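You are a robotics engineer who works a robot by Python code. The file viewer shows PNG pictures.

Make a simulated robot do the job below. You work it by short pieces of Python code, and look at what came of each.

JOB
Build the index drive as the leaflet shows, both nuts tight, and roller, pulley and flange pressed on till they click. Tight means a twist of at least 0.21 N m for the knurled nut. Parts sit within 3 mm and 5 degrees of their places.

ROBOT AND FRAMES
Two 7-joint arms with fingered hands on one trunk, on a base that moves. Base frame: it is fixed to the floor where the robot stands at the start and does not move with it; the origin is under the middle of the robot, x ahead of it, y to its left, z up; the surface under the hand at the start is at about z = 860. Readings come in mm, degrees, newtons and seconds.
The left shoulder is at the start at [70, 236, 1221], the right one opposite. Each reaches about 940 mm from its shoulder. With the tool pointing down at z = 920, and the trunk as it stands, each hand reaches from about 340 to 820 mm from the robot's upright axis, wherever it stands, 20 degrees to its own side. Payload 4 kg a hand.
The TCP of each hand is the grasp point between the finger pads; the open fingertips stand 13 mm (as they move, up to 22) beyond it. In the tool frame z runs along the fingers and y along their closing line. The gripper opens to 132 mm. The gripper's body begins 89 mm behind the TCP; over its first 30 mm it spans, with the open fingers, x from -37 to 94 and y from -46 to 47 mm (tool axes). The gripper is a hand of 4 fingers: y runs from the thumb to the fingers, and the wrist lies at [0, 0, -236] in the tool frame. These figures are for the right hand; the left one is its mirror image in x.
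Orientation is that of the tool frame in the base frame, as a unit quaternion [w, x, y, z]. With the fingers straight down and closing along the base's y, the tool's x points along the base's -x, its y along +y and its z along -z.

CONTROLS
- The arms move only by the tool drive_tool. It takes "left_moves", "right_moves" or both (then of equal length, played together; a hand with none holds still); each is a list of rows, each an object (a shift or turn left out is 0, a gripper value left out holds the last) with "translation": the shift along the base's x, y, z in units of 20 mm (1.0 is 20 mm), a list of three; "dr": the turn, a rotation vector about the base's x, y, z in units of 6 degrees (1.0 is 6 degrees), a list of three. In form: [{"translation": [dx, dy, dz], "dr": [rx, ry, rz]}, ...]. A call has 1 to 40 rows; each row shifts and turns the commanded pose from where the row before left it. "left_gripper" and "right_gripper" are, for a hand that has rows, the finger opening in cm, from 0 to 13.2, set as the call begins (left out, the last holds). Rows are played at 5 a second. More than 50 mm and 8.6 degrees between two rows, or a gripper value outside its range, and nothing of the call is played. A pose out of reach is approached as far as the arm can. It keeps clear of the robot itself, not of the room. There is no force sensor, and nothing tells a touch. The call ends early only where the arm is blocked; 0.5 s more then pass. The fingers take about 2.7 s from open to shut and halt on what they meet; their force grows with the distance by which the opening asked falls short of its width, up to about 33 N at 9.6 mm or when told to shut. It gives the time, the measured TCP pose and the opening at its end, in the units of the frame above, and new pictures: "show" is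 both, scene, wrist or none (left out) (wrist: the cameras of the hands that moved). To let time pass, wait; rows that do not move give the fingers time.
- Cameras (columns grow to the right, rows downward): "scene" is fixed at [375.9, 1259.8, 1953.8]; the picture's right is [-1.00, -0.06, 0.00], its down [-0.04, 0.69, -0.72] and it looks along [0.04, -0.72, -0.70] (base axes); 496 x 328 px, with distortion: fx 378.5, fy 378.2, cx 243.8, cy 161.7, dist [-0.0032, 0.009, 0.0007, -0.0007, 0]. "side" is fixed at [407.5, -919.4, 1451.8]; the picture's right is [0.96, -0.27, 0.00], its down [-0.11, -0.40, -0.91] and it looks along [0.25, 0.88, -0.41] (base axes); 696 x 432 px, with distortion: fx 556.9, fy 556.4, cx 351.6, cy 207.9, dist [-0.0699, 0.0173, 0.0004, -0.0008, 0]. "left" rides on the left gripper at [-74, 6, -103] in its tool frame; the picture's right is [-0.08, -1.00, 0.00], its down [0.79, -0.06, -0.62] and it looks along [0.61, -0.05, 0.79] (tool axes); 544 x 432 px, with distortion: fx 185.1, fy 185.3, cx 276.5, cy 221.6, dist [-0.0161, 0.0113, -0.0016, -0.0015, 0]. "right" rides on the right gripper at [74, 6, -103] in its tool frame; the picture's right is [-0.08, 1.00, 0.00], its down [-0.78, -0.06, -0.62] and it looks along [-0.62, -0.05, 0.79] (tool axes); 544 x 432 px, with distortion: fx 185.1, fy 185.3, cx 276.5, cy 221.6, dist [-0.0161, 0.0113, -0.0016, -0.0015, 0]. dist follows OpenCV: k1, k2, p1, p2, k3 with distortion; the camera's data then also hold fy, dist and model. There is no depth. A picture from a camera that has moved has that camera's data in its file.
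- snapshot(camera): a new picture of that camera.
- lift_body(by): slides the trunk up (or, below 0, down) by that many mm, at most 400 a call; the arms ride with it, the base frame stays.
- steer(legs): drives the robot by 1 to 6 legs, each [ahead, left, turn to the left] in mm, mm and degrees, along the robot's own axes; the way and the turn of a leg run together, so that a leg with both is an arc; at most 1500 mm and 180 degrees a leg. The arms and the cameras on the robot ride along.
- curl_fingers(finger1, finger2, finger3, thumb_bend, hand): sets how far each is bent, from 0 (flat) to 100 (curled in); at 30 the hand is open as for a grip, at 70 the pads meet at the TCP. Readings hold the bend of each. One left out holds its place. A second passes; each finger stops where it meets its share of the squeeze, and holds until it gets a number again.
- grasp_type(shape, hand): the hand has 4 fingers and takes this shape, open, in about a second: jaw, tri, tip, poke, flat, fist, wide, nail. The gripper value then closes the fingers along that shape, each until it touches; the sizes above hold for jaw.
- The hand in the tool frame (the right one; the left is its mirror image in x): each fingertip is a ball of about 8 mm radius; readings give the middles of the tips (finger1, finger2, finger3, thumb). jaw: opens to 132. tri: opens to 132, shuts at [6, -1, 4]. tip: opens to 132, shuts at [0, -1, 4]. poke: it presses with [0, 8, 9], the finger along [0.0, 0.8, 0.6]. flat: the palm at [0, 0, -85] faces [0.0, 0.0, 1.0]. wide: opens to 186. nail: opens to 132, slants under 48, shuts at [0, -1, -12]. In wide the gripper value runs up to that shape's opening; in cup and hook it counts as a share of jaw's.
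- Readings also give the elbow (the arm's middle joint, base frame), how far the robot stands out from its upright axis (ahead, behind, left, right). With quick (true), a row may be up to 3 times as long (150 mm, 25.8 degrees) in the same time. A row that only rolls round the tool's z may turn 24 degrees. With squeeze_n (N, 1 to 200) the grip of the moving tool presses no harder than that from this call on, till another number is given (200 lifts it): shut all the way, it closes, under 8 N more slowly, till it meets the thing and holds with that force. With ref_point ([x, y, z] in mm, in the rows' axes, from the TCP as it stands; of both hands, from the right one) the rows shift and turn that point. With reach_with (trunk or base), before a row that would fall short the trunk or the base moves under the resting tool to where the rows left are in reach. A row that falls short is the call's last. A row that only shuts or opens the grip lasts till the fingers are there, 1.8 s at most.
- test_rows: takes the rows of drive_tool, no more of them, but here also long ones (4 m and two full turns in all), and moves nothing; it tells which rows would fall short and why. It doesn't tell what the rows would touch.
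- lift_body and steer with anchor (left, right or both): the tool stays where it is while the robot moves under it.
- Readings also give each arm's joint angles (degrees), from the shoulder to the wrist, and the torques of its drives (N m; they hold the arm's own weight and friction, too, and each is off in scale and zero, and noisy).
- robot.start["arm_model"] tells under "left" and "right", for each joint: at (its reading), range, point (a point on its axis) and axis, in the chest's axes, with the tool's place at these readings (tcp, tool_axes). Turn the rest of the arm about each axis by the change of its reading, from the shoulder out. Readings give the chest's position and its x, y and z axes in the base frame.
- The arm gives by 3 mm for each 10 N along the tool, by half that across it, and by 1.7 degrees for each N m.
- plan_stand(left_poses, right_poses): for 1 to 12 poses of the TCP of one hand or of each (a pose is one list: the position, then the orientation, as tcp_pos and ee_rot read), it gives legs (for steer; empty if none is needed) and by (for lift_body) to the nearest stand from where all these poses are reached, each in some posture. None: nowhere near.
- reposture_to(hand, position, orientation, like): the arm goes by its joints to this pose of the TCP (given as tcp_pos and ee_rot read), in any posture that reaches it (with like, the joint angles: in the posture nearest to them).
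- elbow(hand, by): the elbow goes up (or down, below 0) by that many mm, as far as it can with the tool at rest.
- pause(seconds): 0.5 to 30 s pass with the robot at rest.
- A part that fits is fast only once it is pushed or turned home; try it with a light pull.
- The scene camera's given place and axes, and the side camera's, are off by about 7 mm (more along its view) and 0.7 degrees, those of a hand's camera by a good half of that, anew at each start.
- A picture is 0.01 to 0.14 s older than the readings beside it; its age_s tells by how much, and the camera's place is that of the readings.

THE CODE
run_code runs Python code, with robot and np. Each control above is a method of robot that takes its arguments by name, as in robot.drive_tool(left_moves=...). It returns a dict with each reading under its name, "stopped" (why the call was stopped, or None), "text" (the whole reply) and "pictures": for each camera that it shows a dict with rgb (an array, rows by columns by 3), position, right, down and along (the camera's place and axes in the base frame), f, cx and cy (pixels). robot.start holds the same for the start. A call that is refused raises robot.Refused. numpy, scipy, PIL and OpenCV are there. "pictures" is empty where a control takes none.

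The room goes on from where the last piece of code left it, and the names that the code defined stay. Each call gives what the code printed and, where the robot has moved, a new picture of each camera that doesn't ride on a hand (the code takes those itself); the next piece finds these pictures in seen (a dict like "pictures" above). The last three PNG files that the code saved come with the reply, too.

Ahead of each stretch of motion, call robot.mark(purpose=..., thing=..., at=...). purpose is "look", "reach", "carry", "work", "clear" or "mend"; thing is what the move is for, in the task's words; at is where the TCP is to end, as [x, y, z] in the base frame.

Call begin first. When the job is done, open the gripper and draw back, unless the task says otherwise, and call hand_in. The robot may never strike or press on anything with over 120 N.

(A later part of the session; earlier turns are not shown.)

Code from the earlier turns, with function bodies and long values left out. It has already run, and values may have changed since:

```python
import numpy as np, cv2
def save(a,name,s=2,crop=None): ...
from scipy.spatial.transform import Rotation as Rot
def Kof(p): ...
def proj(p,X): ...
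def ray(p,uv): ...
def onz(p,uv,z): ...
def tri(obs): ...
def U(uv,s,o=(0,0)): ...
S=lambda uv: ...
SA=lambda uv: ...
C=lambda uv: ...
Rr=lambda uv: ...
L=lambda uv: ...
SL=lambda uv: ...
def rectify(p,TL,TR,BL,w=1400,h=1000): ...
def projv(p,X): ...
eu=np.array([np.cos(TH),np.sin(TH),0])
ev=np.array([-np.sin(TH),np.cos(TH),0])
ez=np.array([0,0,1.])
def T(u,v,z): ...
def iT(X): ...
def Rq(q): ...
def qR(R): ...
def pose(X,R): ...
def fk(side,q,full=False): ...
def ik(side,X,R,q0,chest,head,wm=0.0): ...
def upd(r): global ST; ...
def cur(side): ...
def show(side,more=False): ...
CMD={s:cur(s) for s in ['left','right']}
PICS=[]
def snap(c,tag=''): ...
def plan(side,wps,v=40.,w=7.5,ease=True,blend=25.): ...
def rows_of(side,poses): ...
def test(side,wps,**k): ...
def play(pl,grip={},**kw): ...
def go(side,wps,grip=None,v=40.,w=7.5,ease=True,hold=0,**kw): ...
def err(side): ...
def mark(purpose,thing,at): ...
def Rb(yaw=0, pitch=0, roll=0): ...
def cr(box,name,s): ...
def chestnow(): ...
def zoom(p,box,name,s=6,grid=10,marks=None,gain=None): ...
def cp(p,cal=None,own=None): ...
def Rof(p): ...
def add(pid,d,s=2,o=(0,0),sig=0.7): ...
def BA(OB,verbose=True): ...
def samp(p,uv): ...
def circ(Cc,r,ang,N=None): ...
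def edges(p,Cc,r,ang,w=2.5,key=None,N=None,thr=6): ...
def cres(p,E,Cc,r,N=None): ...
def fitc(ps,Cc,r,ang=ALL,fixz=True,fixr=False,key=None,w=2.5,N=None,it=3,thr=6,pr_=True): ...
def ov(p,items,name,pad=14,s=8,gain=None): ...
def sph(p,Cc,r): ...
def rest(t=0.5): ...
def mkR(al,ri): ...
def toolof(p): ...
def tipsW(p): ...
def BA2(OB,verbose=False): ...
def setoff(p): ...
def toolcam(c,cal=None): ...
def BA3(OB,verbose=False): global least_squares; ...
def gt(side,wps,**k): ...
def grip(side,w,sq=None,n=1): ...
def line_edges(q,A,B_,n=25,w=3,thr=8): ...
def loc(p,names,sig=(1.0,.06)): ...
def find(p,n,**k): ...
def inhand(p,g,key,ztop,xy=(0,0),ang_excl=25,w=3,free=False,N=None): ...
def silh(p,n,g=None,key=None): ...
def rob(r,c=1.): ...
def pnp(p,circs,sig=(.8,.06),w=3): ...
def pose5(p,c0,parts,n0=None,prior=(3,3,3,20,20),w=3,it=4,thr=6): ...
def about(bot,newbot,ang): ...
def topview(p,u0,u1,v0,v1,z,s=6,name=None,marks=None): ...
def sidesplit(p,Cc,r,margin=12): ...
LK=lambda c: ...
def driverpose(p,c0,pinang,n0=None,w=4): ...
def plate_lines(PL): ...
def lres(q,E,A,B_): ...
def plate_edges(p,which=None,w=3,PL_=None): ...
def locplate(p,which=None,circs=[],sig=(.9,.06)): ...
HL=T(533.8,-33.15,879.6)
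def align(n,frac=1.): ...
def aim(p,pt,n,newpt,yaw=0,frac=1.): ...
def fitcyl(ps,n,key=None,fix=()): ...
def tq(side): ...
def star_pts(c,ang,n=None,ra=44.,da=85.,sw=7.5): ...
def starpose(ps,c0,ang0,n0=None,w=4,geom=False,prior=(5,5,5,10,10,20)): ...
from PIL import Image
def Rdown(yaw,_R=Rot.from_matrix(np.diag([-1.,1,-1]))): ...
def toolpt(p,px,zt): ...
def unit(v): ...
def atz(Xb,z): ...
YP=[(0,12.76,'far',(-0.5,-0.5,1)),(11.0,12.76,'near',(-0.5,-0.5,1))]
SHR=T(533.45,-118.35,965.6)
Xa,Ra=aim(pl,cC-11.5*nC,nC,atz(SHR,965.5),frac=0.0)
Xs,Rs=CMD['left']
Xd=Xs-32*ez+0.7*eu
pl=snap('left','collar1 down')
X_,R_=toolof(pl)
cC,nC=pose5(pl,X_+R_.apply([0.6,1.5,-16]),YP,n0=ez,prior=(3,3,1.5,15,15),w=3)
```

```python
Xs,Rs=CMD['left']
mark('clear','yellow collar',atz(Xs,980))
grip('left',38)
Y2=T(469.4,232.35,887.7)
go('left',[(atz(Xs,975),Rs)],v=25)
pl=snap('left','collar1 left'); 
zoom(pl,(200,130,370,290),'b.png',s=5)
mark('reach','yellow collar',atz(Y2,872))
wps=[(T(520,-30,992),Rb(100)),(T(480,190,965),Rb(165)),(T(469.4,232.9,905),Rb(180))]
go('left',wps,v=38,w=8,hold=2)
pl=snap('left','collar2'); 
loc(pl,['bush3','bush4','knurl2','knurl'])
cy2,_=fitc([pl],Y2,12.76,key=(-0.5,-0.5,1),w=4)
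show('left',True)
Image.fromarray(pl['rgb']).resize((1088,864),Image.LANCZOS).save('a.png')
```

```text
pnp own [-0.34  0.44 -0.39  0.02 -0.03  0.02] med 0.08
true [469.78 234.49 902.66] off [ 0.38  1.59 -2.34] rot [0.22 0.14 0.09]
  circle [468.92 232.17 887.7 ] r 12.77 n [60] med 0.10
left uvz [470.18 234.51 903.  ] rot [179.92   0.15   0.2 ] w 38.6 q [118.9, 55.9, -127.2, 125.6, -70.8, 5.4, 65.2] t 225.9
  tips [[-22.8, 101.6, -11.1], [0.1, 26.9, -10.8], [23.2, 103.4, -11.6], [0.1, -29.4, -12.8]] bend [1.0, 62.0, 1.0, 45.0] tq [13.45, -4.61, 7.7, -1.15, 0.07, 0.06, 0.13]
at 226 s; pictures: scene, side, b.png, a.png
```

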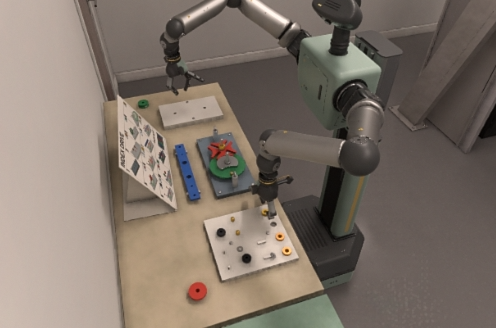

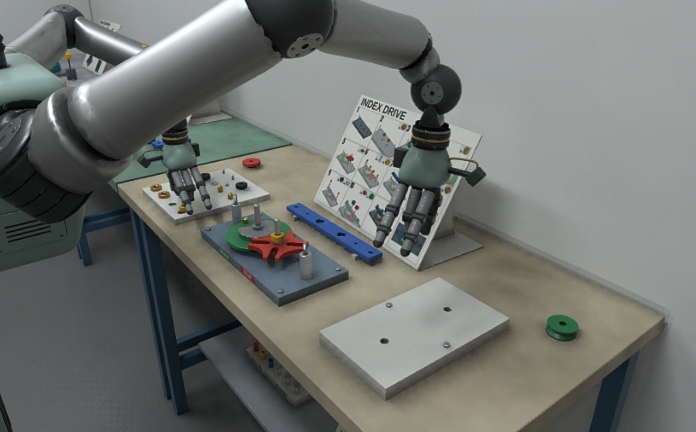

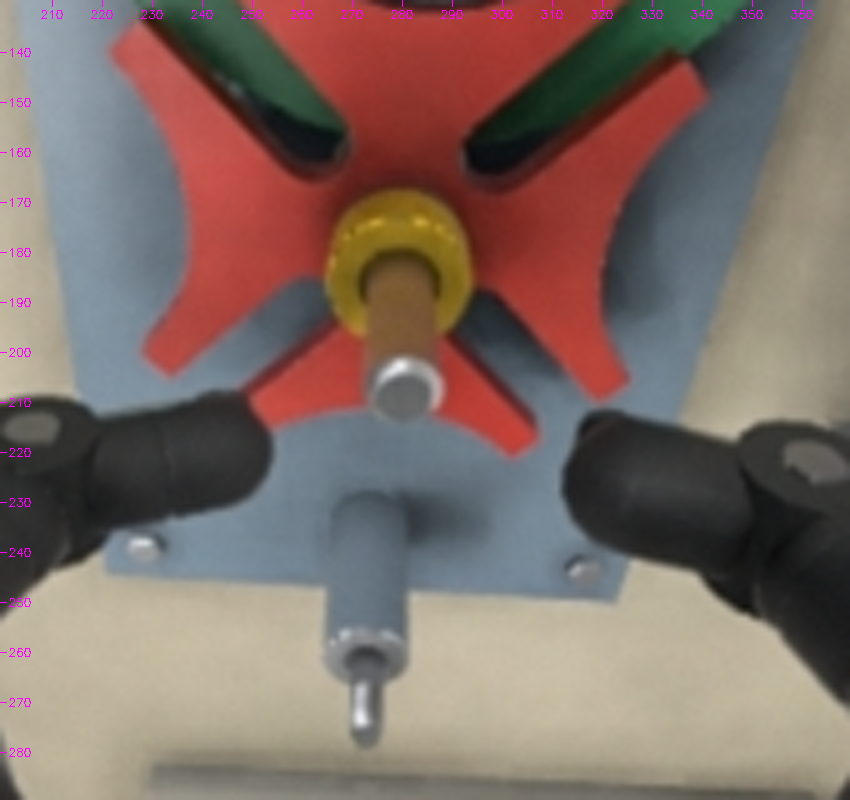

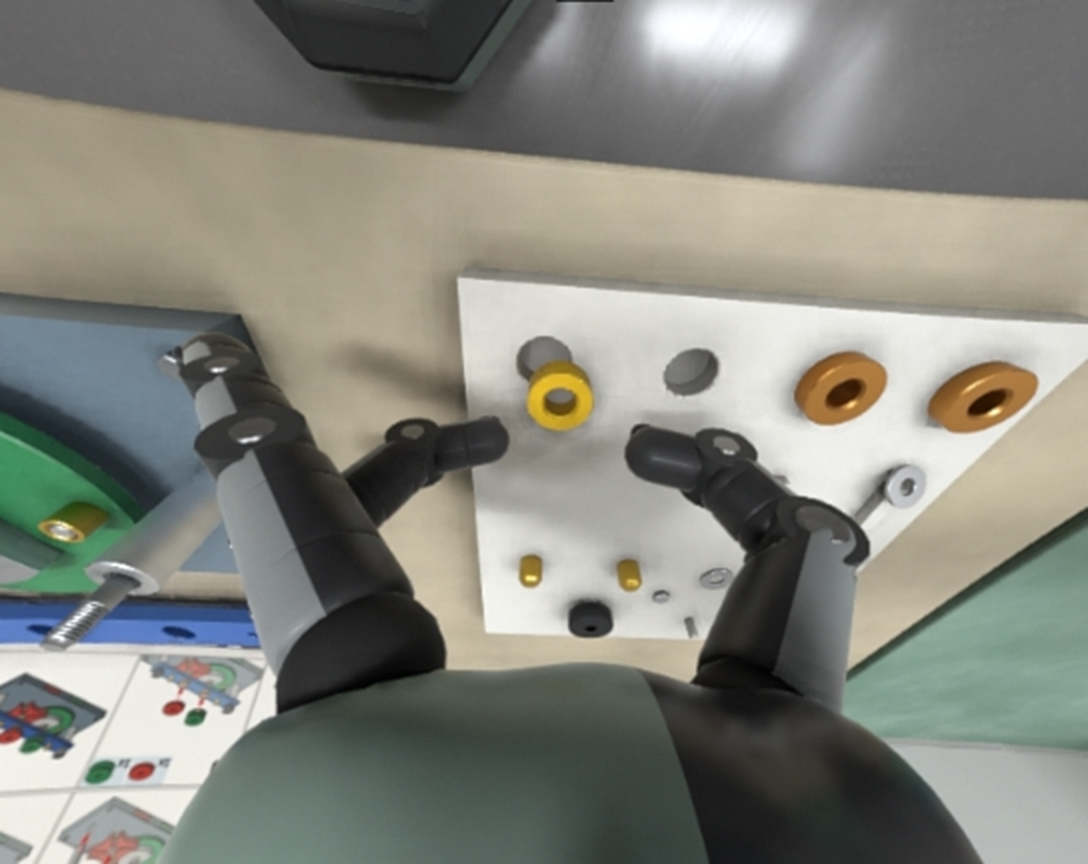

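```python
G=T(469.3,232.9,871.6)
gt('left',[(G,Rb(180))],v=12,hold=1)
pl=snap('left','collar2 at'); loc(pl,['bush3','bush4','knurl2'])
cy2,_=fitc([pl],Y2,12.76,key=(-0.5,-0.5,1))
X_,R_=toolof(pl); print(R_.inv().apply(cy2-X_))
show('left',True)
zoom(pl,(180,150,400,290),'a.png',s=4)
```

```text
pnp own [-1.08 -0.77 -1.03  0.03  0.02  0.  ] med 0.13
true [470.88 232.5  873.29] off [ 1.96  1.19 -0.65] rot [ 0.17  0.07 -0.  ]
  circle [468.9  232.28 887.7 ] r 12.80 n [60] med 0.10
[ -1.99   0.17 -14.4 ]
left uvz [469.96 232.56 874.4 ] rot [179.92   0.15   0.2 ] w 38.6 q [114.4, 54.9, -128.0, 124.1, -68.1, 1.7, 64.6] t 227.0
  tips [[-22.8, 101.6, -11.1], [0.1, 26.9, -10.8], [23.2, 103.4, -11.6], [0.1, -29.4, -12.8]] bend [1.0, 62.0, 1.0, 45.0] tq [13.32, -3.22, 7.39, -0.41, -0.01, -0.09, 0.11]
at 227 s; pictures: scene, side, a.png
```

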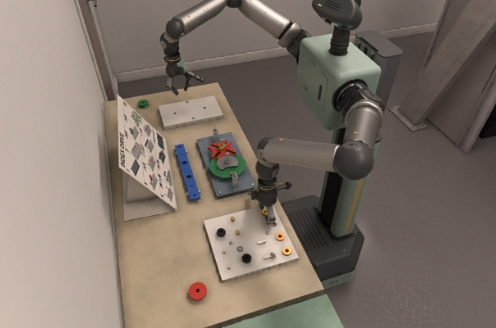

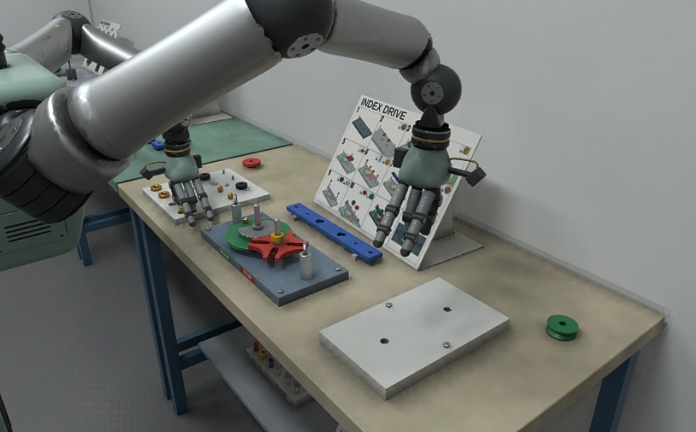

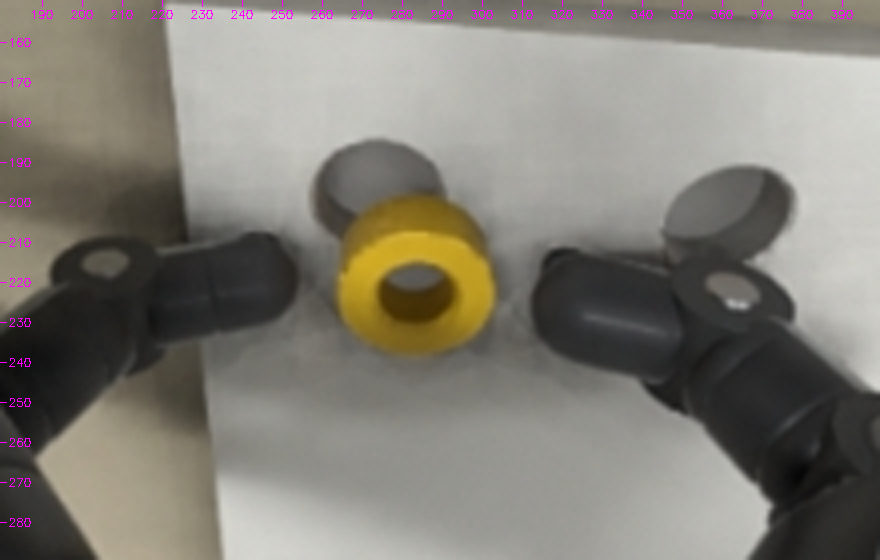

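```python
Xs,Rs=CMD['left']
go('left',[(Xs-2.4*eu-0.5*ez,Rs)],v=3)
pl=snap('left','collar2 at2'); loc(pl,['bush3','bush4','knurl2'])
cy2,_=fitc([pl],Y2,12.76,key=(-0.5,-0.5,1))
X_,R_=toolof(pl); d=R_.inv().apply(cy2-X_); print(d)
if abs(d[0])<1.1:
    Xs,Rs=CMD['left']
    grip('left',0,12); rest(0.6)
    mark('carry','yellow collar',atz(HL,916))
    play({'left':[(Xs+h*ez,Rs) for h in (1.5,4.5,10,18,30)]})
    pl=snap('left','collar2 up')
    show('left',True)
    X_,R_=toolof(pl)
    cC,nC=pose5(pl,X_+R_.apply([0.4,1.2,-15.5]),YP[:2],n0=ez,prior=(3,3,1,15,15),w=3)
zoom(pl,(200,160,380,290),'a.png',s=5)
```

```text
pnp own [-0.48  0.   -0.82  0.01  0.   -0.01] med 0.08
true [468.05 231.32 872.79] off [ 1.53  0.02 -0.65] rot [0.12 0.   0.11]
  circle [469.02 232.17 887.7 ] r 12.74 n [60] med 0.10
[  0.97  -0.87 -14.91]
left uvz [468.39 232.96 901.5 ] rot [179.92   0.15   0.2 ] w 21.3 q [117.8, 56.2, -126.0, 126.0, -71.4, 4.9, 65.5] t 230.4
  tips [[-23.1, 90.4, -3.1], [-0.6, 16.8, -10.9], [23.2, 81.4, 1.5], [-0.8, -22.5, -12.4]] bend [13.0, 71.0, 24.0, 51.0] tq [13.21, -4.46, 7.97, -1.15, 0.0, 0.07, 0.1]
pose [470.25 233.59 916.4 ] normal [-0.02  0.03  1.  ] tilt 1.9 tool [  2.39  -1.8  -14.47] [23, 22] med 0.09 sd [0.23 0.23 0.39 1.91 1.25]
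at 230 s; pictures: scene, side, a.png
```

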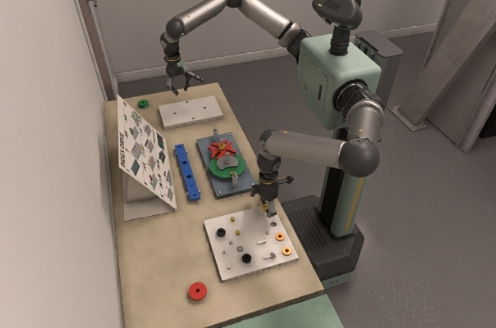

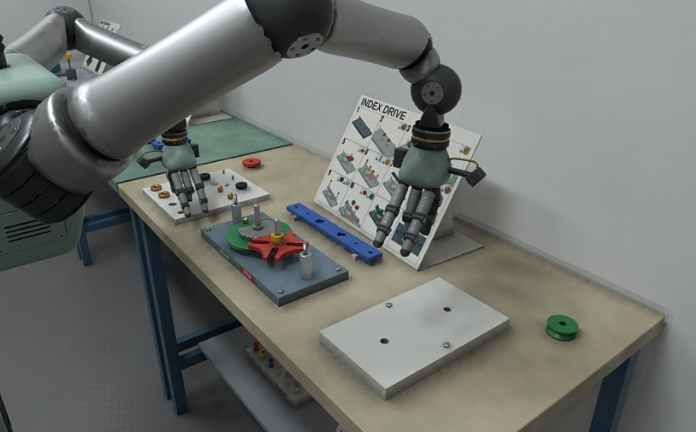

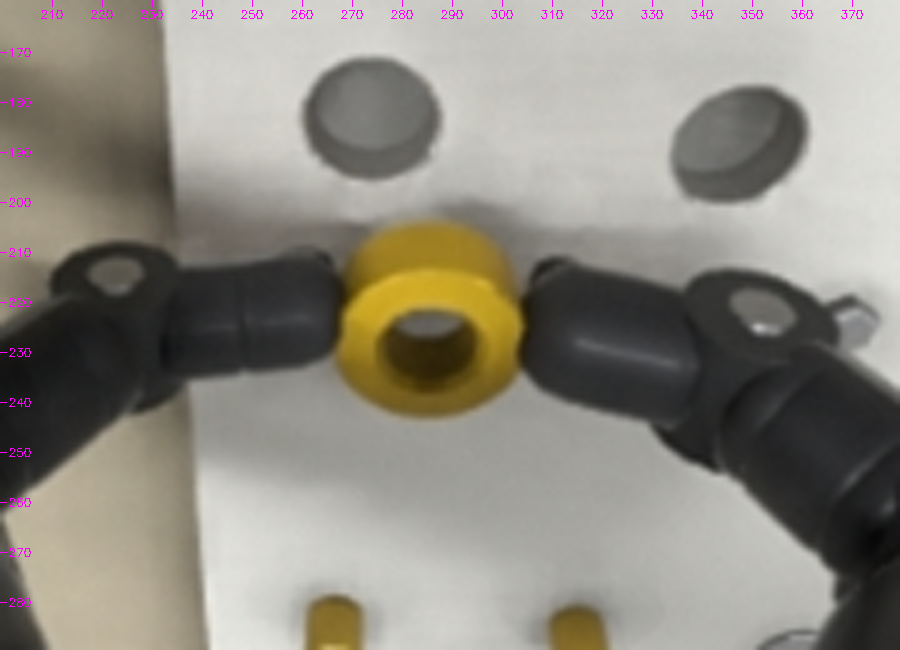

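```python
inh=np.array([1.7,-1.8,-3.8])
SHL=T(534.0,-32.7,965.6)
Hh=atz(SHL,971)-Rb(90).apply(inh)-1.3*eu+1.1*ez
wps=[(T(480,210,985),Rb(160)),(T(520,50,997),Rb(100)),(Hh,Rb(90))]
go('left',wps,v=36,w=8,hold=2)
pl=snap('left','collar2 hover'); locplate(pl)
show('left',True)
X_,R_=toolof(pl)
cC,nC=pose5(pl,X_+R_.apply([1.7,-1.8,-15.3]),YP[:2],n0=ez,prior=(3,3,0.6,15,15),w=3)
print(iT(cC-11.5*nC))
ov(pl,[(cC,12.5,nC),(cC-11.5*nC,12.5,nC),(cC,6.5,nC),(SHL,6),(atz(SHL,919),12)],'a.png')
Image.fromarray(pl['rgb']).resize((1088,864),Image.LANCZOS).save('b.png')
```

```text
own [-0.36  0.17 -0.2 ] [ 0.01  0.03 -0.05] {'front': (50, np.float64(-0.0)), 'back': (47, np.float64(-0.01)), 'right': (27, np.float64(-0.0))}
true [532.8  -28.82 966.95] off [ 1.9   2.18 -1.35] rot [-0.03 -0.15 -0.  ]
left uvz [532.68 -29.71 966.8 ] rot [89.95 -0.06  0.09] w 20.5 q [119.2, 12.3, -115.9, 104.5, -64.3, 22.6, 0.6] t 234.5
  tips [[-22.7, 81.3, 2.0], [-0.1, 16.8, -11.1], [23.6, 78.7, 2.7], [-0.8, -22.5, -12.4]] bend [24.0, 70.0, 25.0, 51.0] tq [18.43, 1.49, 7.82, -3.27, 0.01, 0.12, 0.08]
pose [533.81 -30.68 981.89] normal [-0.05  0.03  1.  ] tilt 3.2 tool [  1.87  -1.04 -14.94] [23, 22] med 0.10 sd [0.29 0.2  0.35 1.42 2.31]
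[534.38 -30.99 970.41]
at 234 s; pictures: scene, side, a.png, b.png
```

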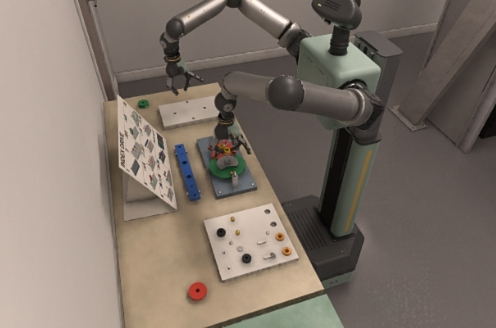

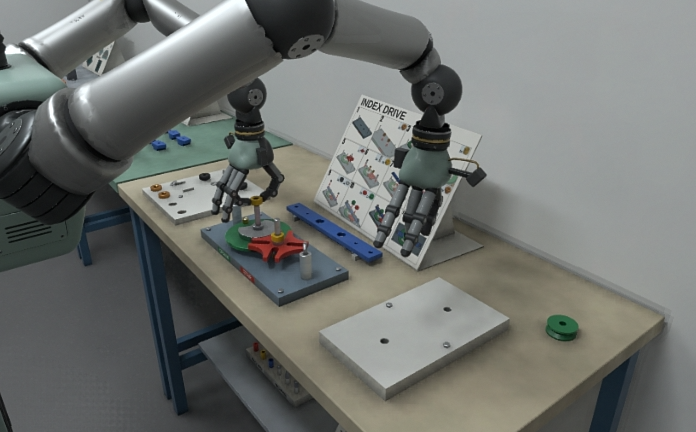

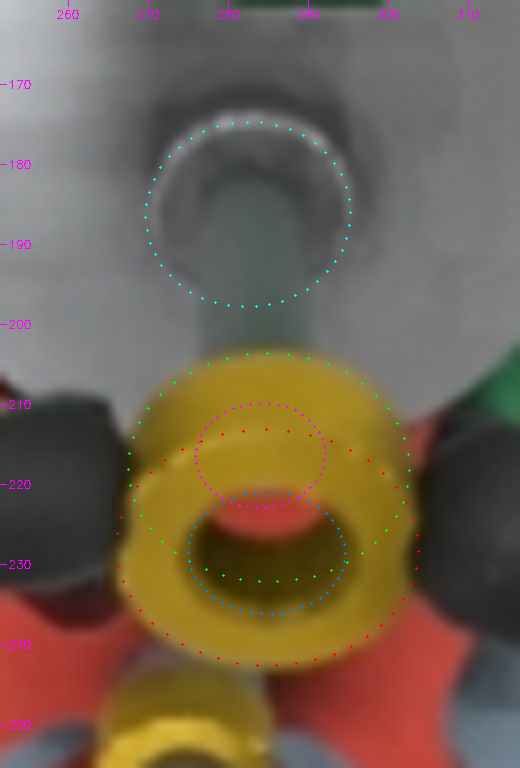

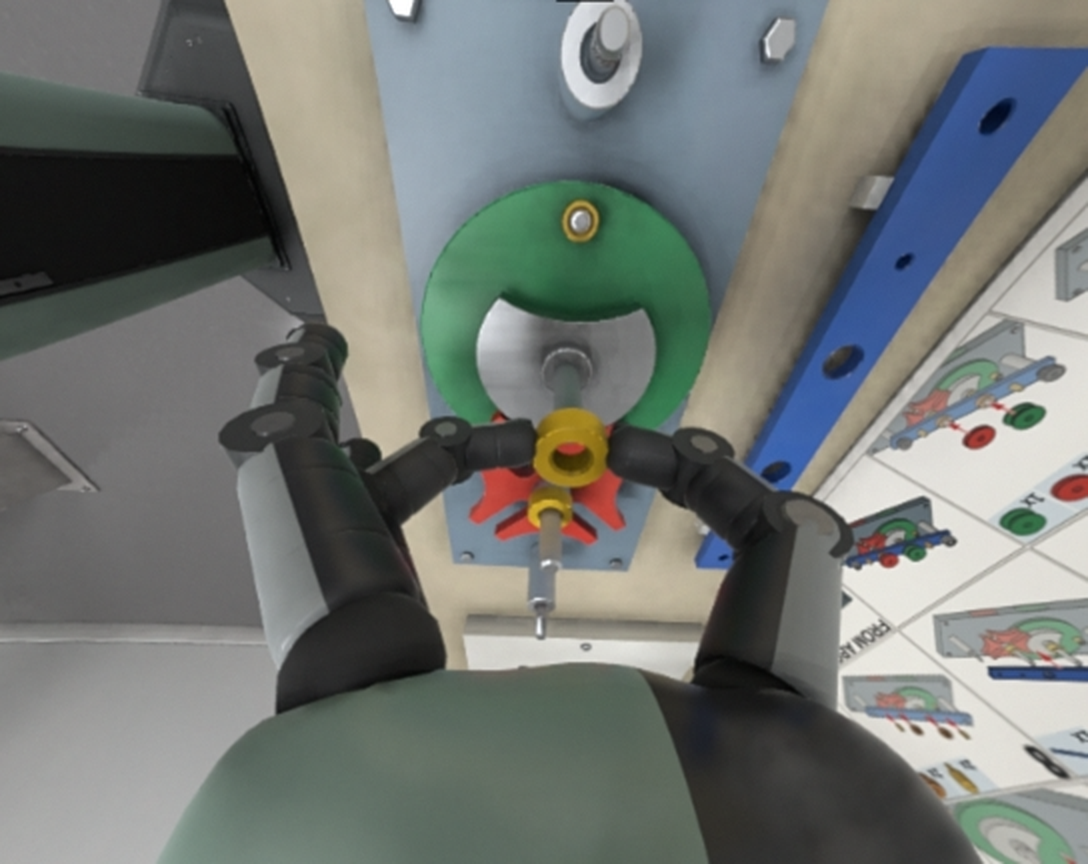

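```python
def pic(tag): return [p for p in (PICS.values() if isinstance(PICS,dict) else PICS) if p['tag']==tag][-1]
p1=pic('collar1 hover')
ov(p1,[(SHL,6),(SHL,4.8),(atz(SHL,919),12)],'a.png',s=10)
Xa,Ra=aim(pl,cC-11.5*nC,nC,atz(SHL,967.5),frac=0.3)
go('left',[(Xa,Ra)],v=3,hold=1)
pl=snap('left','collar2 hover2'); locplate(pl)
X_,R_=toolof(pl)
cC,nC=pose5(pl,X_+R_.apply([1.7,-1.2,-15.2]),YP,n0=ez,prior=(3,3,0.6,15,15),w=3)
print(iT(cC-11.5*nC))
```

```text
own [ 0.06  0.41 -0.38] [ 0.02  0.01 -0.01] {'front': (50, np.float64(-0.01)), 'back': (47, np.float64(-0.0)), 'right': (26, np.float64(0.09))}
true [532.21 -31.31 964.83] off [ 1.74  1.37 -0.6 ] rot [-0.08  0.22 -0.01]
pose [533.5  -33.44 979.54] normal [-0.03  0.01  1.  ] tilt 2.1 tool [  2.03  -1.01 -14.75] [23, 22] med 0.11 sd [0.28 0.2  0.36 1.41 2.25]
[533.88 -33.61 968.05]
at 235 s; pictures: scene, side, a.png
```

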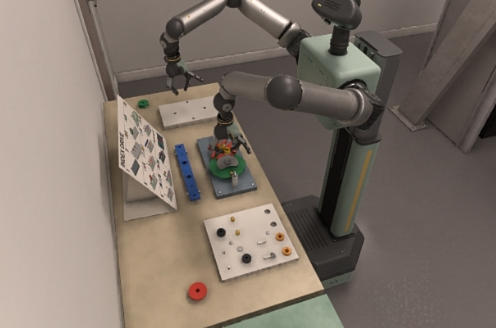

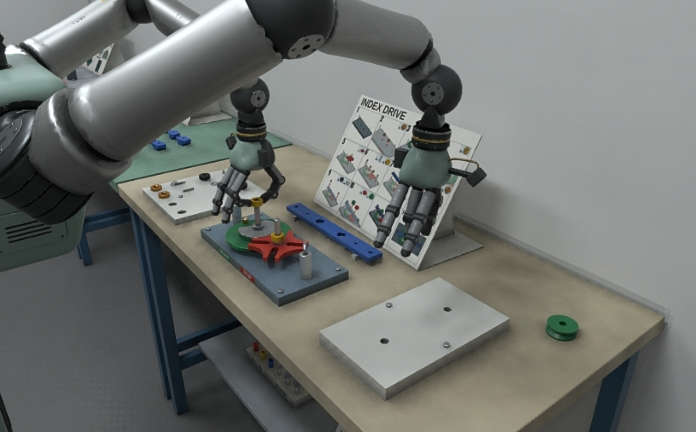

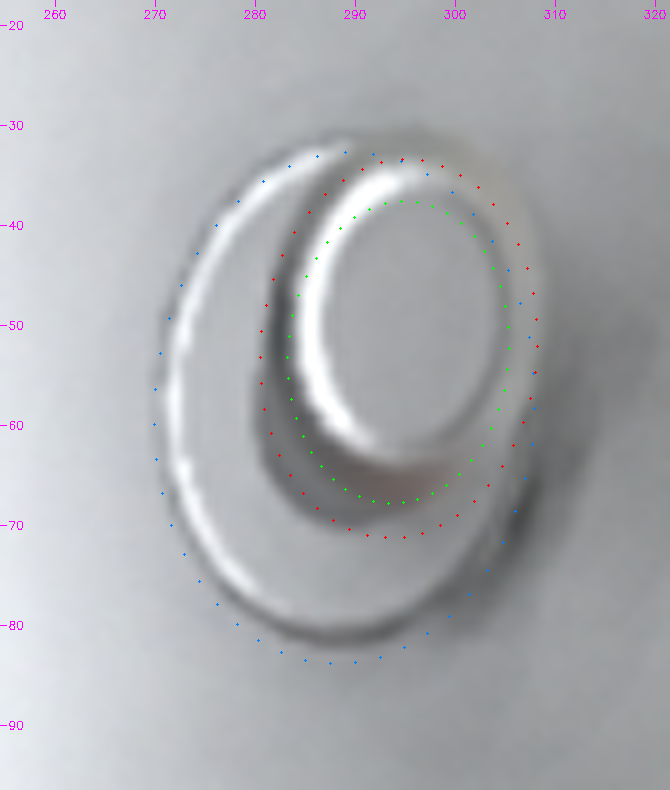

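```python
Xs,Rs=CMD['left']
Xa=Xs+1.0*ev+0.2*eu-2*ez
go('left',[(Xa,Rs),(Xa-12*ez,Rs)],v=3.5,hold=1)
pl=snap('left','collar2 on'); locplate(pl)
X_,R_=toolof(pl)
cC,nC=pose5(pl,X_+R_.apply([1.7,-1.2,-15.2]),YP,n0=ez,prior=(3,3,1.5,15,15),w=3)
print(iT(cC-11.5*nC))
zoom(pl,(220,160,350,290),'a.png',s=6)
```

```text
own [ 0.44  0.05 -0.61] [0.02 0.01 0.  ] {'front': (48, np.float64(-0.07)), 'back': (45, np.float64(0.06)), 'right': (27, np.float64(-0.01))}
true [531.89 -29.37 950.21] off [ 1.22  2.31 -1.23] rot [-0.07  0.11 -0.  ]
pose [533.65 -31.22 964.96] normal [0.01 0.05 1.  ] tilt 2.9 tool [  1.75  -1.51 -14.79] [23, 22] med 0.08 sd [0.28 0.21 0.38 1.43 2.3 ]
[533.49 -31.78 953.47]
at 237 s; pictures: scene, side, a.png
```

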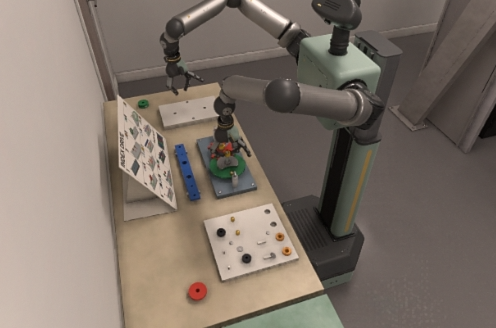

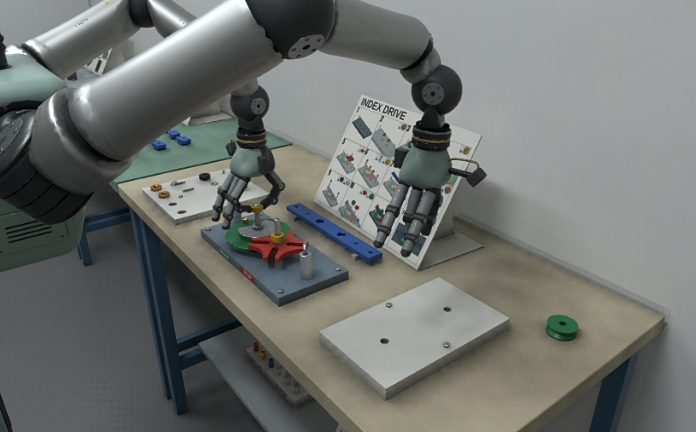

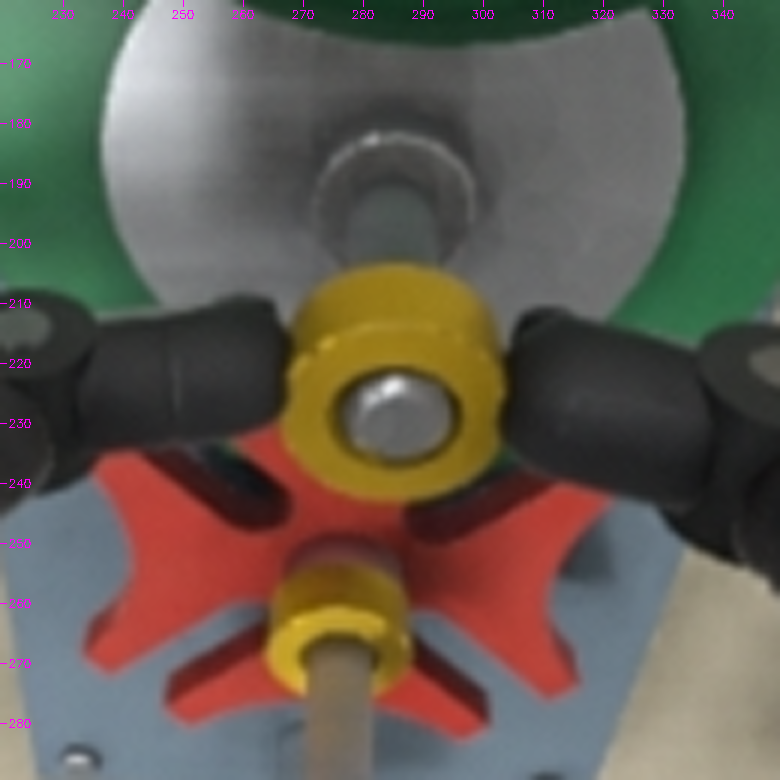

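```python
Xs,Rs=CMD['left']
Xd=Xs-32.5*ez-0.8*ev+0.3*eu
go('left',[(Xd,Rs)],v=10,hold=1)
pl=snap('left','collar2 down'); locplate(pl)
X_,R_=toolof(pl)
cC,nC=pose5(pl,X_+R_.apply([1.7,-1.2,-15.2]),YP,n0=ez,prior=(3,3,1.5,15,15),w=3)
print(iT(cC-11.5*nC))
mark('clear','yellow collar',atz(Xd,980))
grip('left',38)
go('left',[(atz(Xd,977),Rs)],v=25)
pl=snap('left','collar2 left'); 
zoom(pl,(190,110,380,330),'b.png',s=4)
O1=T(588,227,892)
mark('reach','oiler',atz(O1,873))
go('left',[(T(560,90,985),Rb(90)),(T(588,215,950),Rb(90)),(atz(O1,915),Rb(90))],grip=26,v=38,hold=1)
show('left',True)
```

```text
own [-0.39  0.53  0.26] [ 0.04  0.01 -0.01] {'front': (47, np.float64(0.01)), 'back': (48, np.float64(0.0)), 'right': (24, np.float64(0.09))}
true [532.23 -30.32 917.95] off [ 1.26  2.16 -0.98] rot [-0.06  0.14 -0.03]
pose [534.67 -32.37 933.  ] normal [0.11 0.01 0.99] tilt 6.3 tool [  1.94  -2.18 -15.1 ] [13, 22] med 0.10 sd [0.23 0.3  0.47 1.59 2.05]
[533.42 -32.43 921.57]
left uvz [588.32 227.63 911.8 ] rot [89.79  0.25  0.03] w 26.2 q [116.4, 41.5, -128.9, 100.2, -66.5, 15.5, -35.1] t 243.9
  tips [[-22.7, 103.1, -12.5], [0.0, 21.7, -11.2], [23.0, 103.1, -12.4], [-0.5, -23.1, -11.5]] bend [1.0, 67.0, 0.0, 51.0] tq [17.46, -3.27, 8.28, -2.29, -0.13, -0.08, 0.17]
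at 244 s; pictures: scene, side, b.png
```

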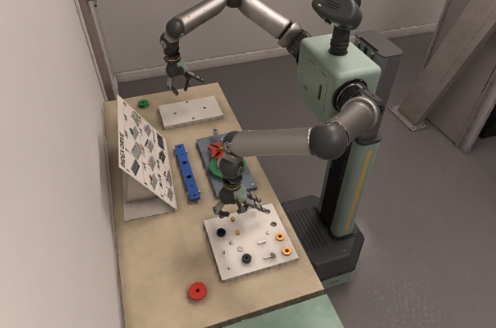

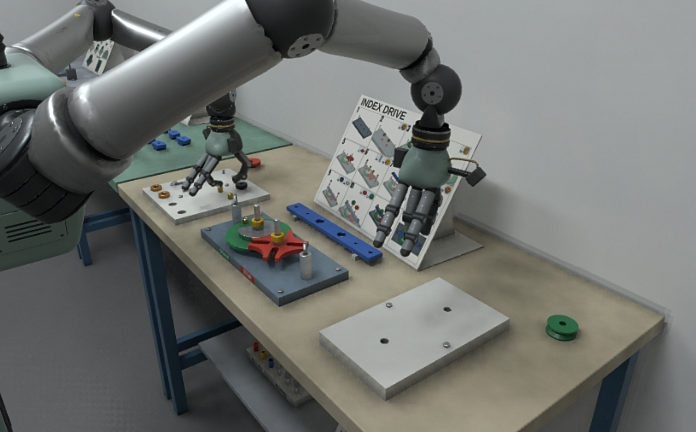

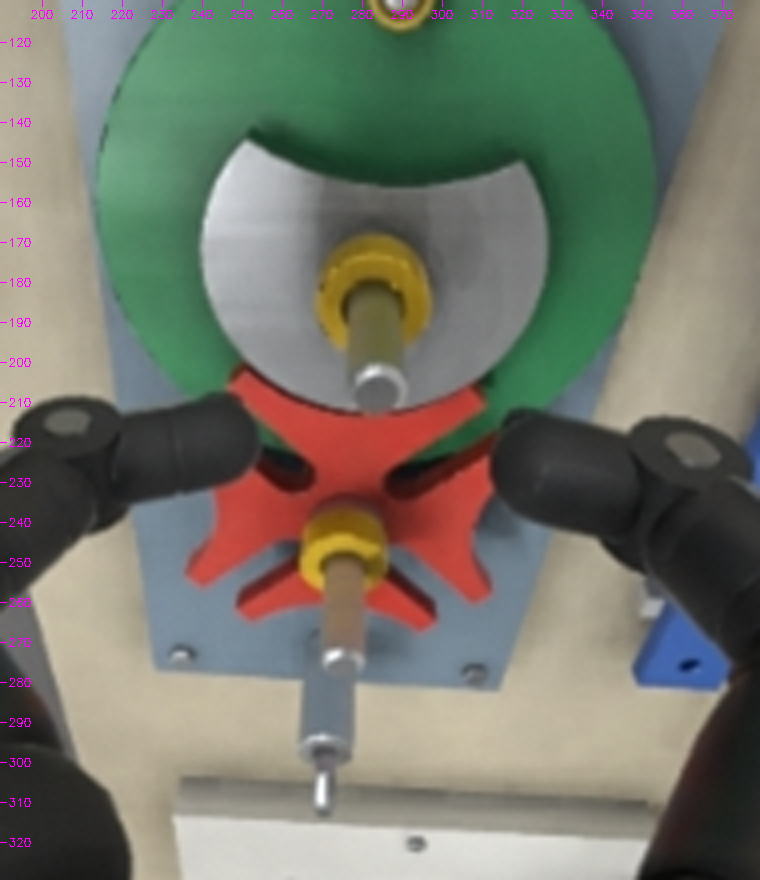

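```python
ps=[pic(t) for t in ['spacer2 hover','collar2 hover','collar1 hover','spacer1 hover','collar1 down']]
ims=[]
for p in ps[:4]:
    im_=topview(p,650,740,-260,110,882,s=2.6,name='t.png')
    ims.append(Image.open('t.png').copy())
print(ims[0].size)
w_,h_=ims[0].size
if w_>h_:
    M=Image.new('RGB',(w_,h_*4))
    for i,m in enumerate(ims): M.paste(m,(0,i*h_))
else:
    M=Image.new('RGB',(w_*4,h_))
    for i,m in enumerate(ims): M.paste(m,(i*w_,0))
import os; os.remove('t.png')
M.save('a.png')
```

```text
(963, 235)
at 244 s; pictures: a.png
```

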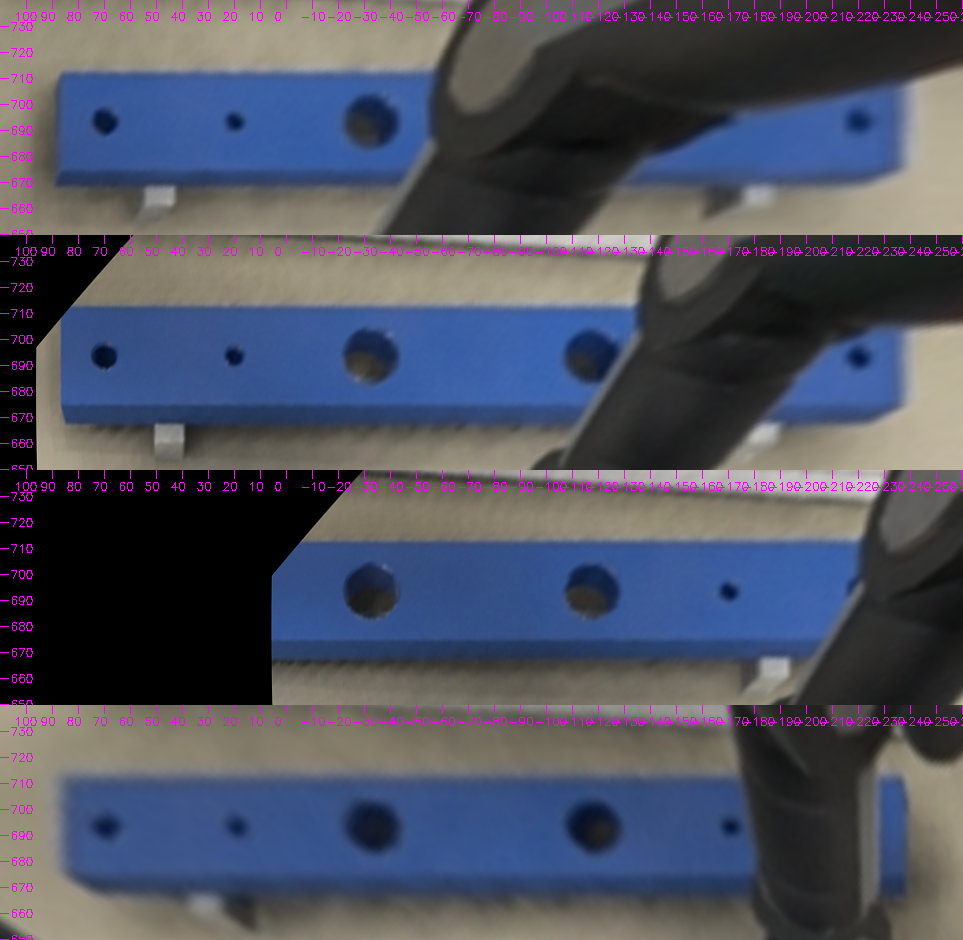

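```python
B0=T(693.6,-75.3,882)
mark('reach','bridge',atz(B0,881))
r=robot.grasp_type(shape='jaw',hand='right'); upd(r)
wps=[(T(675,-200,985),Rb(95)),(atz(B0,925),Rb(90))]
test('right',wps)
go('right',wps,grip=58,v=36,hold=2)
pa=snap('right','bridge hover'); locplate(pa)
show('right',True)
Image.fromarray(pa['rgb']).resize((1088,864),Image.LANCZOS).save('a.png')
```

```text
every row is in reach
right fingertips at the last pose, as now bent (base frame): [[613.0, 133.0, 919.0], [606.0, 155.0, 918.0], [596.0, 176.0, 919.0], [742.0, 208.0, 919.0]]
own [ 0.35 -0.55 -0.64] [ 0.    0.01 -0.03] {'front': (7, np.float64(0.0)), 'back': (16, np.float64(0.01)), 'left': (7, np.float64(0.01))}
true [692.76 -77.78 925.25] off [-0.84 -2.48  0.25] rot [ 0.31  0.13 -0.14]
right uvz [692.94 -76.83 925.6 ] rot [89.88  0.22  0.29] w 57.8 q [106.5, -2.8, -125.1, 57.4, -67.1, 33.0, -27.8] t 248.5
  tips [[22.9, 36.3, 6.4], [0.1, 36.9, 5.3], [-23.4, 36.5, 5.1], [0.1, -39.2, 3.3]] bend [53.0, 53.0, 53.0, 52.0] tq [23.89, 1.01, 4.83, -4.7, -0.13, -0.04, 0.07]
at 249 s; pictures: scene, side, a.png
```

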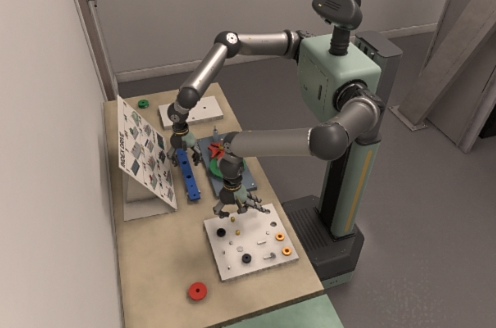

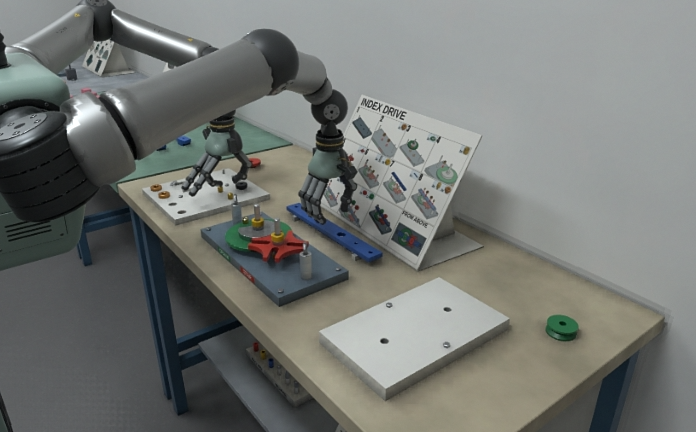

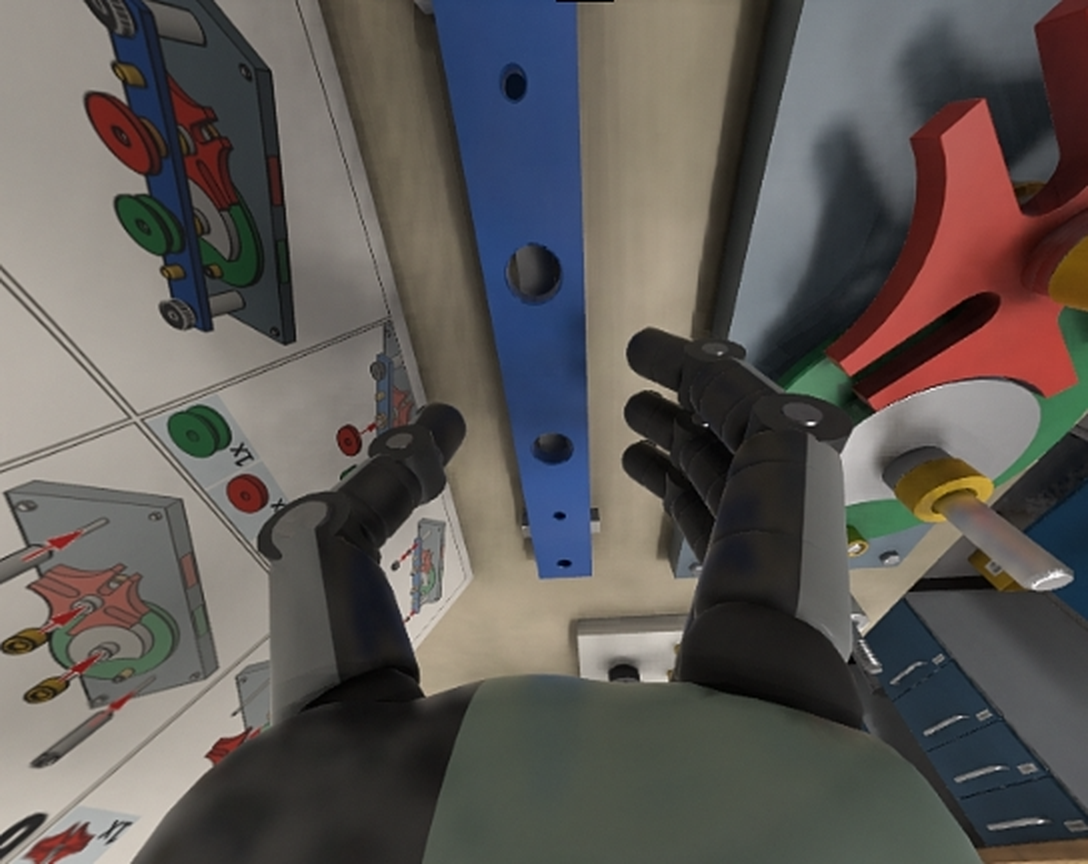

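```python
from scipy.optimize import least_squares as LSQ
from scipy.ndimage import map_coordinates as MAPC, gaussian_filter1d as GF1
BM=dict(hw=19.1,hl=162.3,t=10.,big=42.5,rb=10.25,sm=95.25,rs=3.5,end=145.,re=4.75)
def campos(q): return np.array(q['position'],float)
def bmodel(M,camb):
    # points (a,b,z), and inward (toward blue) directions in the bridge frame
    Ps=[];Ns=[];tag=[]
    for s in (-1,1):
        z=-M['t'] if s*camb[0]>M['hw'] else 0
        for b in np.linspace(-0.97,0.97,60): Ps.append((s*M['hw'],b*M['hl'],z)); Ns.append((-s,0,0)); tag.append(0)
        z=-M['t'] if s*camb[1]>M['hl'] else 0
        for a_ in np.linspace(-0.8,0.8,10): Ps.append((a_*M['hw'],s*M['hl'],z)); Ns.append((0,-s,0)); tag.append(1)
        for k,(d,r_,m) in enumerate([('big','rb',28),('sm','rs',12),('end','re',14)]):
            for t_ in np.arange(m)*2*np.pi/m:
                Ps.append((M[r_]*np.cos(t_),s*M[d]+M[r_]*np.sin(t_),0)); Ns.append((np.cos(t_),np.sin(t_),0)); tag.append(2+k)
    return np.array(Ps),np.array(Ns),np.array(tag)
BENCH=Rot.from_matrix(np.c_[eu,ev,ez])
def bfind(q,Cb,Rbr,M,w=3,thr=4):
    camb=Rbr.inv().apply(campos(q)-Cb)
    Ps,Ns,tag=bmodel(M,camb)
    Xw=Cb+Rbr.apply(Ps); Nw=Rbr.apply(Ns); Tw=np.cross(Rbr.apply([0,0,1.]),Nw)
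    front=(Xw-campos(q))@np.array(q['along'])>20
    u0=projv(q,Xw); tt=projv(q,Xw+0.2*Tw)-u0; nn=np.c_[-tt[:,1],tt[:,0]]; nn/=np.linalg.norm(nn,axis=1)[:,None]+1e-12
    sg=np.sign(((projv(q,Xw+0.2*Nw)-u0)*nn).sum(1)); nn*=sg[:,None]
    img=q['rgb'].astype(float); K=img@np.array([-0.7,-0.3,1.]); 
    ss=np.arange(-w-1.5,w+1.51,0.25)
    pts=u0[:,None,:]+ss[None,:,None]*nn[:,None,:]
    val=MAPC(K,[pts[...,1],pts[...,0]],order=1,mode='nearest')
    g=GF1(val,2.4,axis=1,order=1)*4
    g[:,np.abs(ss)>w]=-1e9
    j=g.argmax(1); gm=g[np.arange(len(j)),j]
    ins=val[np.arange(len(j)),np.minimum(j+6,len(ss)-1)]
    H_,W_=K.shape
    ok=front&(gm>thr)&(ins>38)&(np.abs(ss[j])<w-0.1)&(u0[:,0]>3)&(u0[:,0]<W_-4)&(u0[:,1]>4)&(u0[:,1]<H_-4)
    return dict(q=q,camb=camb,ok=ok,e=u0+ss[j][:,None]*nn,n=nn,tag=tag)
def bpose(ps,Cb,Rbr,free=(),prior=(5,5,5,5,5,5),ws=(4,2.5,2),name=None):
    M=dict(BM); qs=[cp(p) for p in ps]; C0=Cb.copy(); Rr0=Rbr; x=np.zeros(6+len(free))
    def st(x):
        Mx=dict(BM)
        for i,k in enumerate(free): Mx[k]=BM[k]+x[6+i]
        return C0+BENCH.apply(x[:3]), Rot.from_rotvec(BENCH.apply(np.radians(x[3:6])))*Rr0, Mx
    for w in ws:
        Cb,Rbr,M=st(x); E=[bfind(q,Cb,Rbr,M,w) for q in qs]
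        def fun(x):
            Cb,Rbr,M=st(x); out=[]
            for e in E:
                Ps,_,_=bmodel(M,e['camb']); u=projv(e['q'],Cb+Rbr.apply(Ps))
                out.append((((u-e['e'])*e['n']).sum(1))[e['ok']]/0.35)
            return np.r_[np.concatenate(out),x[:6]/np.array(prior),x[6:]/3]
        s=LSQ(fun,x,loss='soft_l1'); x=s.x
    Cb,Rbr,M=st(x); sd=np.sqrt(np.diag(np.linalg.inv(s.jac.T@s.jac)))
    print('bridge',iT(Cb),'rot',(BENCH.inv()*Rbr).as_rotvec(degrees=True),[int(e['ok'].sum()) for e in E],'med %.2f'%(0.35*np.median(np.abs(s.fun))),'sd',sd[:6],{k:round(M[k],2) for k in free})
    print('  end holes',iT(Cb+Rbr.apply([0,M['end'],0])),iT(Cb+Rbr.apply([0,-M['end'],0])))
    if name:
        e=E[0]; I=np.array(Image.fromarray(e['q']['rgb']).resize((1088,864),Image.LANCZOS))
        Ps,_,_=bmodel(M,e['camb']); u=projv(e['q'],Cb+Rbr.apply(Ps))
        import cv2
        for uu,o in zip(u,e['ok']):
            if np.all(np.abs(uu)<2000): cv2.circle(I,(int(round(uu[0]*2+0.5)),int(round(uu[1]*2+0.5))),1,(0,255,0) if o else (255,0,0),-1)
        Image.fromarray(I).save(name)
    return Cb,Rbr,M
Cb,Rbr,M_=bpose([pa]+ps[:4],B0,BENCH,free=('hw','hl','t','big','rb','sm','rs','end','re'),name='a.png')
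```

```text
bridge [693.77 -75.29 881.53] rot [-0.11 -1.23 -0.06] [203, 155, 190, 151, 204] med 0.23 sd [0.03 0.04 0.05 0.03 0.21 0.02] {'hw': np.float64(19.04), 'hl': np.float64(162.18), 't': np.float64(9.13), 'big': np.float64(42.51), 'rb': np.float64(10.23), 'sm': np.float64(94.84), 'rs': np.float64(3.46), 'end': np.float64(145.43), 're': np.float64(4.78)}
  end holes [693.93  70.14 881.26] [ 693.6  -220.72  881.79]
at 249 s; pictures: a.png
```

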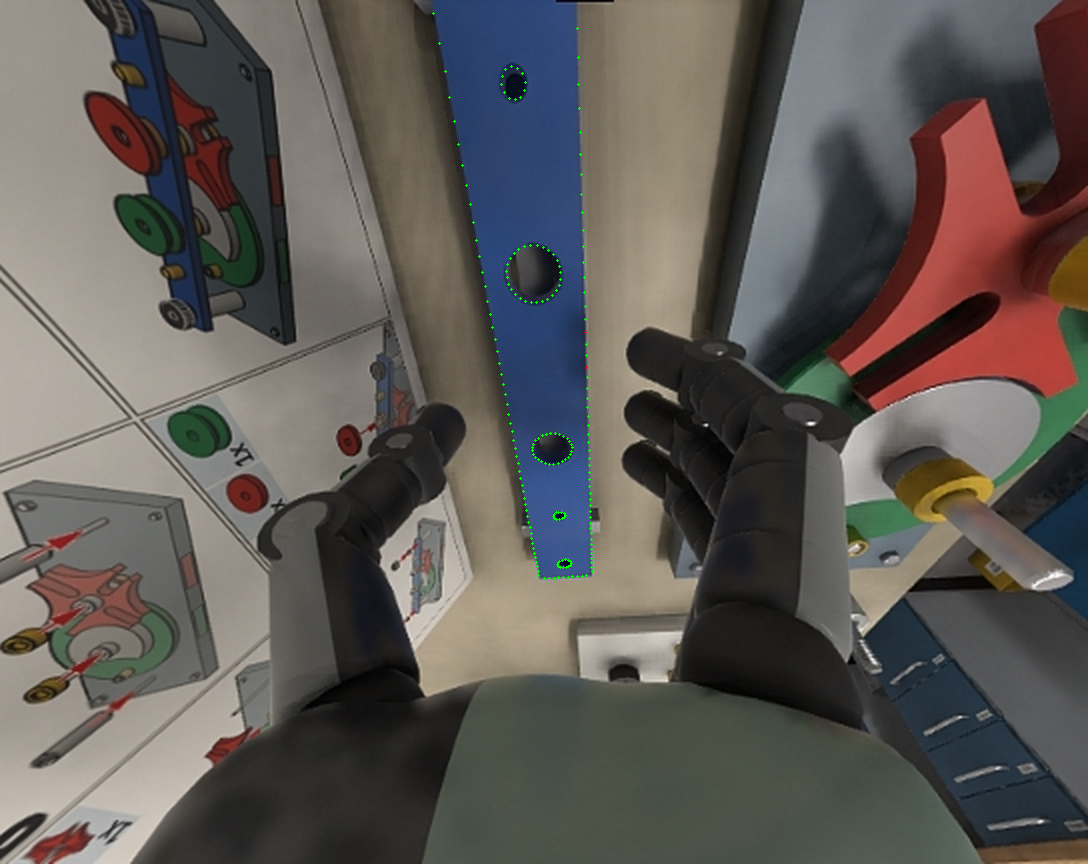

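```python
BM.update(hw=19.04,hl=162.1,t=10.,big=42.5,rb=10.23,sm=95.,rs=3.46,end=145.,re=4.78)
G=T(692.7,-75.3,880.6)
gt('right',[(G,Rb(90))],v=16,hold=1)
pa=snap('right','bridge at')
Cb,Rbr,_=bpose([pa],T(693.7,-75.3,881.6),BENCH,name='a.png')
X_,R_=toolof(pa); print(R_.inv().apply(Cb-X_), iT(X_))
show('right',True)
```

```text
bridge [692.75 -75.79 882.27] rot [ 0.11 -1.84 -0.18] [189] med 0.21 sd [0.04 0.05 0.09 0.05 0.6  0.02] {}
  end holes [693.19  69.2  882.55] [ 692.31 -220.79  881.99]
[-0.77 -0.86 -1.47] [691.88 -76.55 880.8 ]
right uvz [692.74 -74.61 879.5 ] rot [89.88  0.28  0.19] w 57.8 q [101.8, -3.6, -126.2, 55.5, -64.4, 30.2, -27.4] t 249.6
  tips [[22.9, 36.3, 6.4], [0.1, 36.9, 5.3], [-23.4, 36.5, 5.1], [0.1, -39.2, 3.3]] bend [53.0, 53.0, 53.0, 52.0] tq [24.27, 0.9, 4.49, -4.11, 0.01, -0.12, 0.05]
at 250 s; pictures: scene, side, a.png
```

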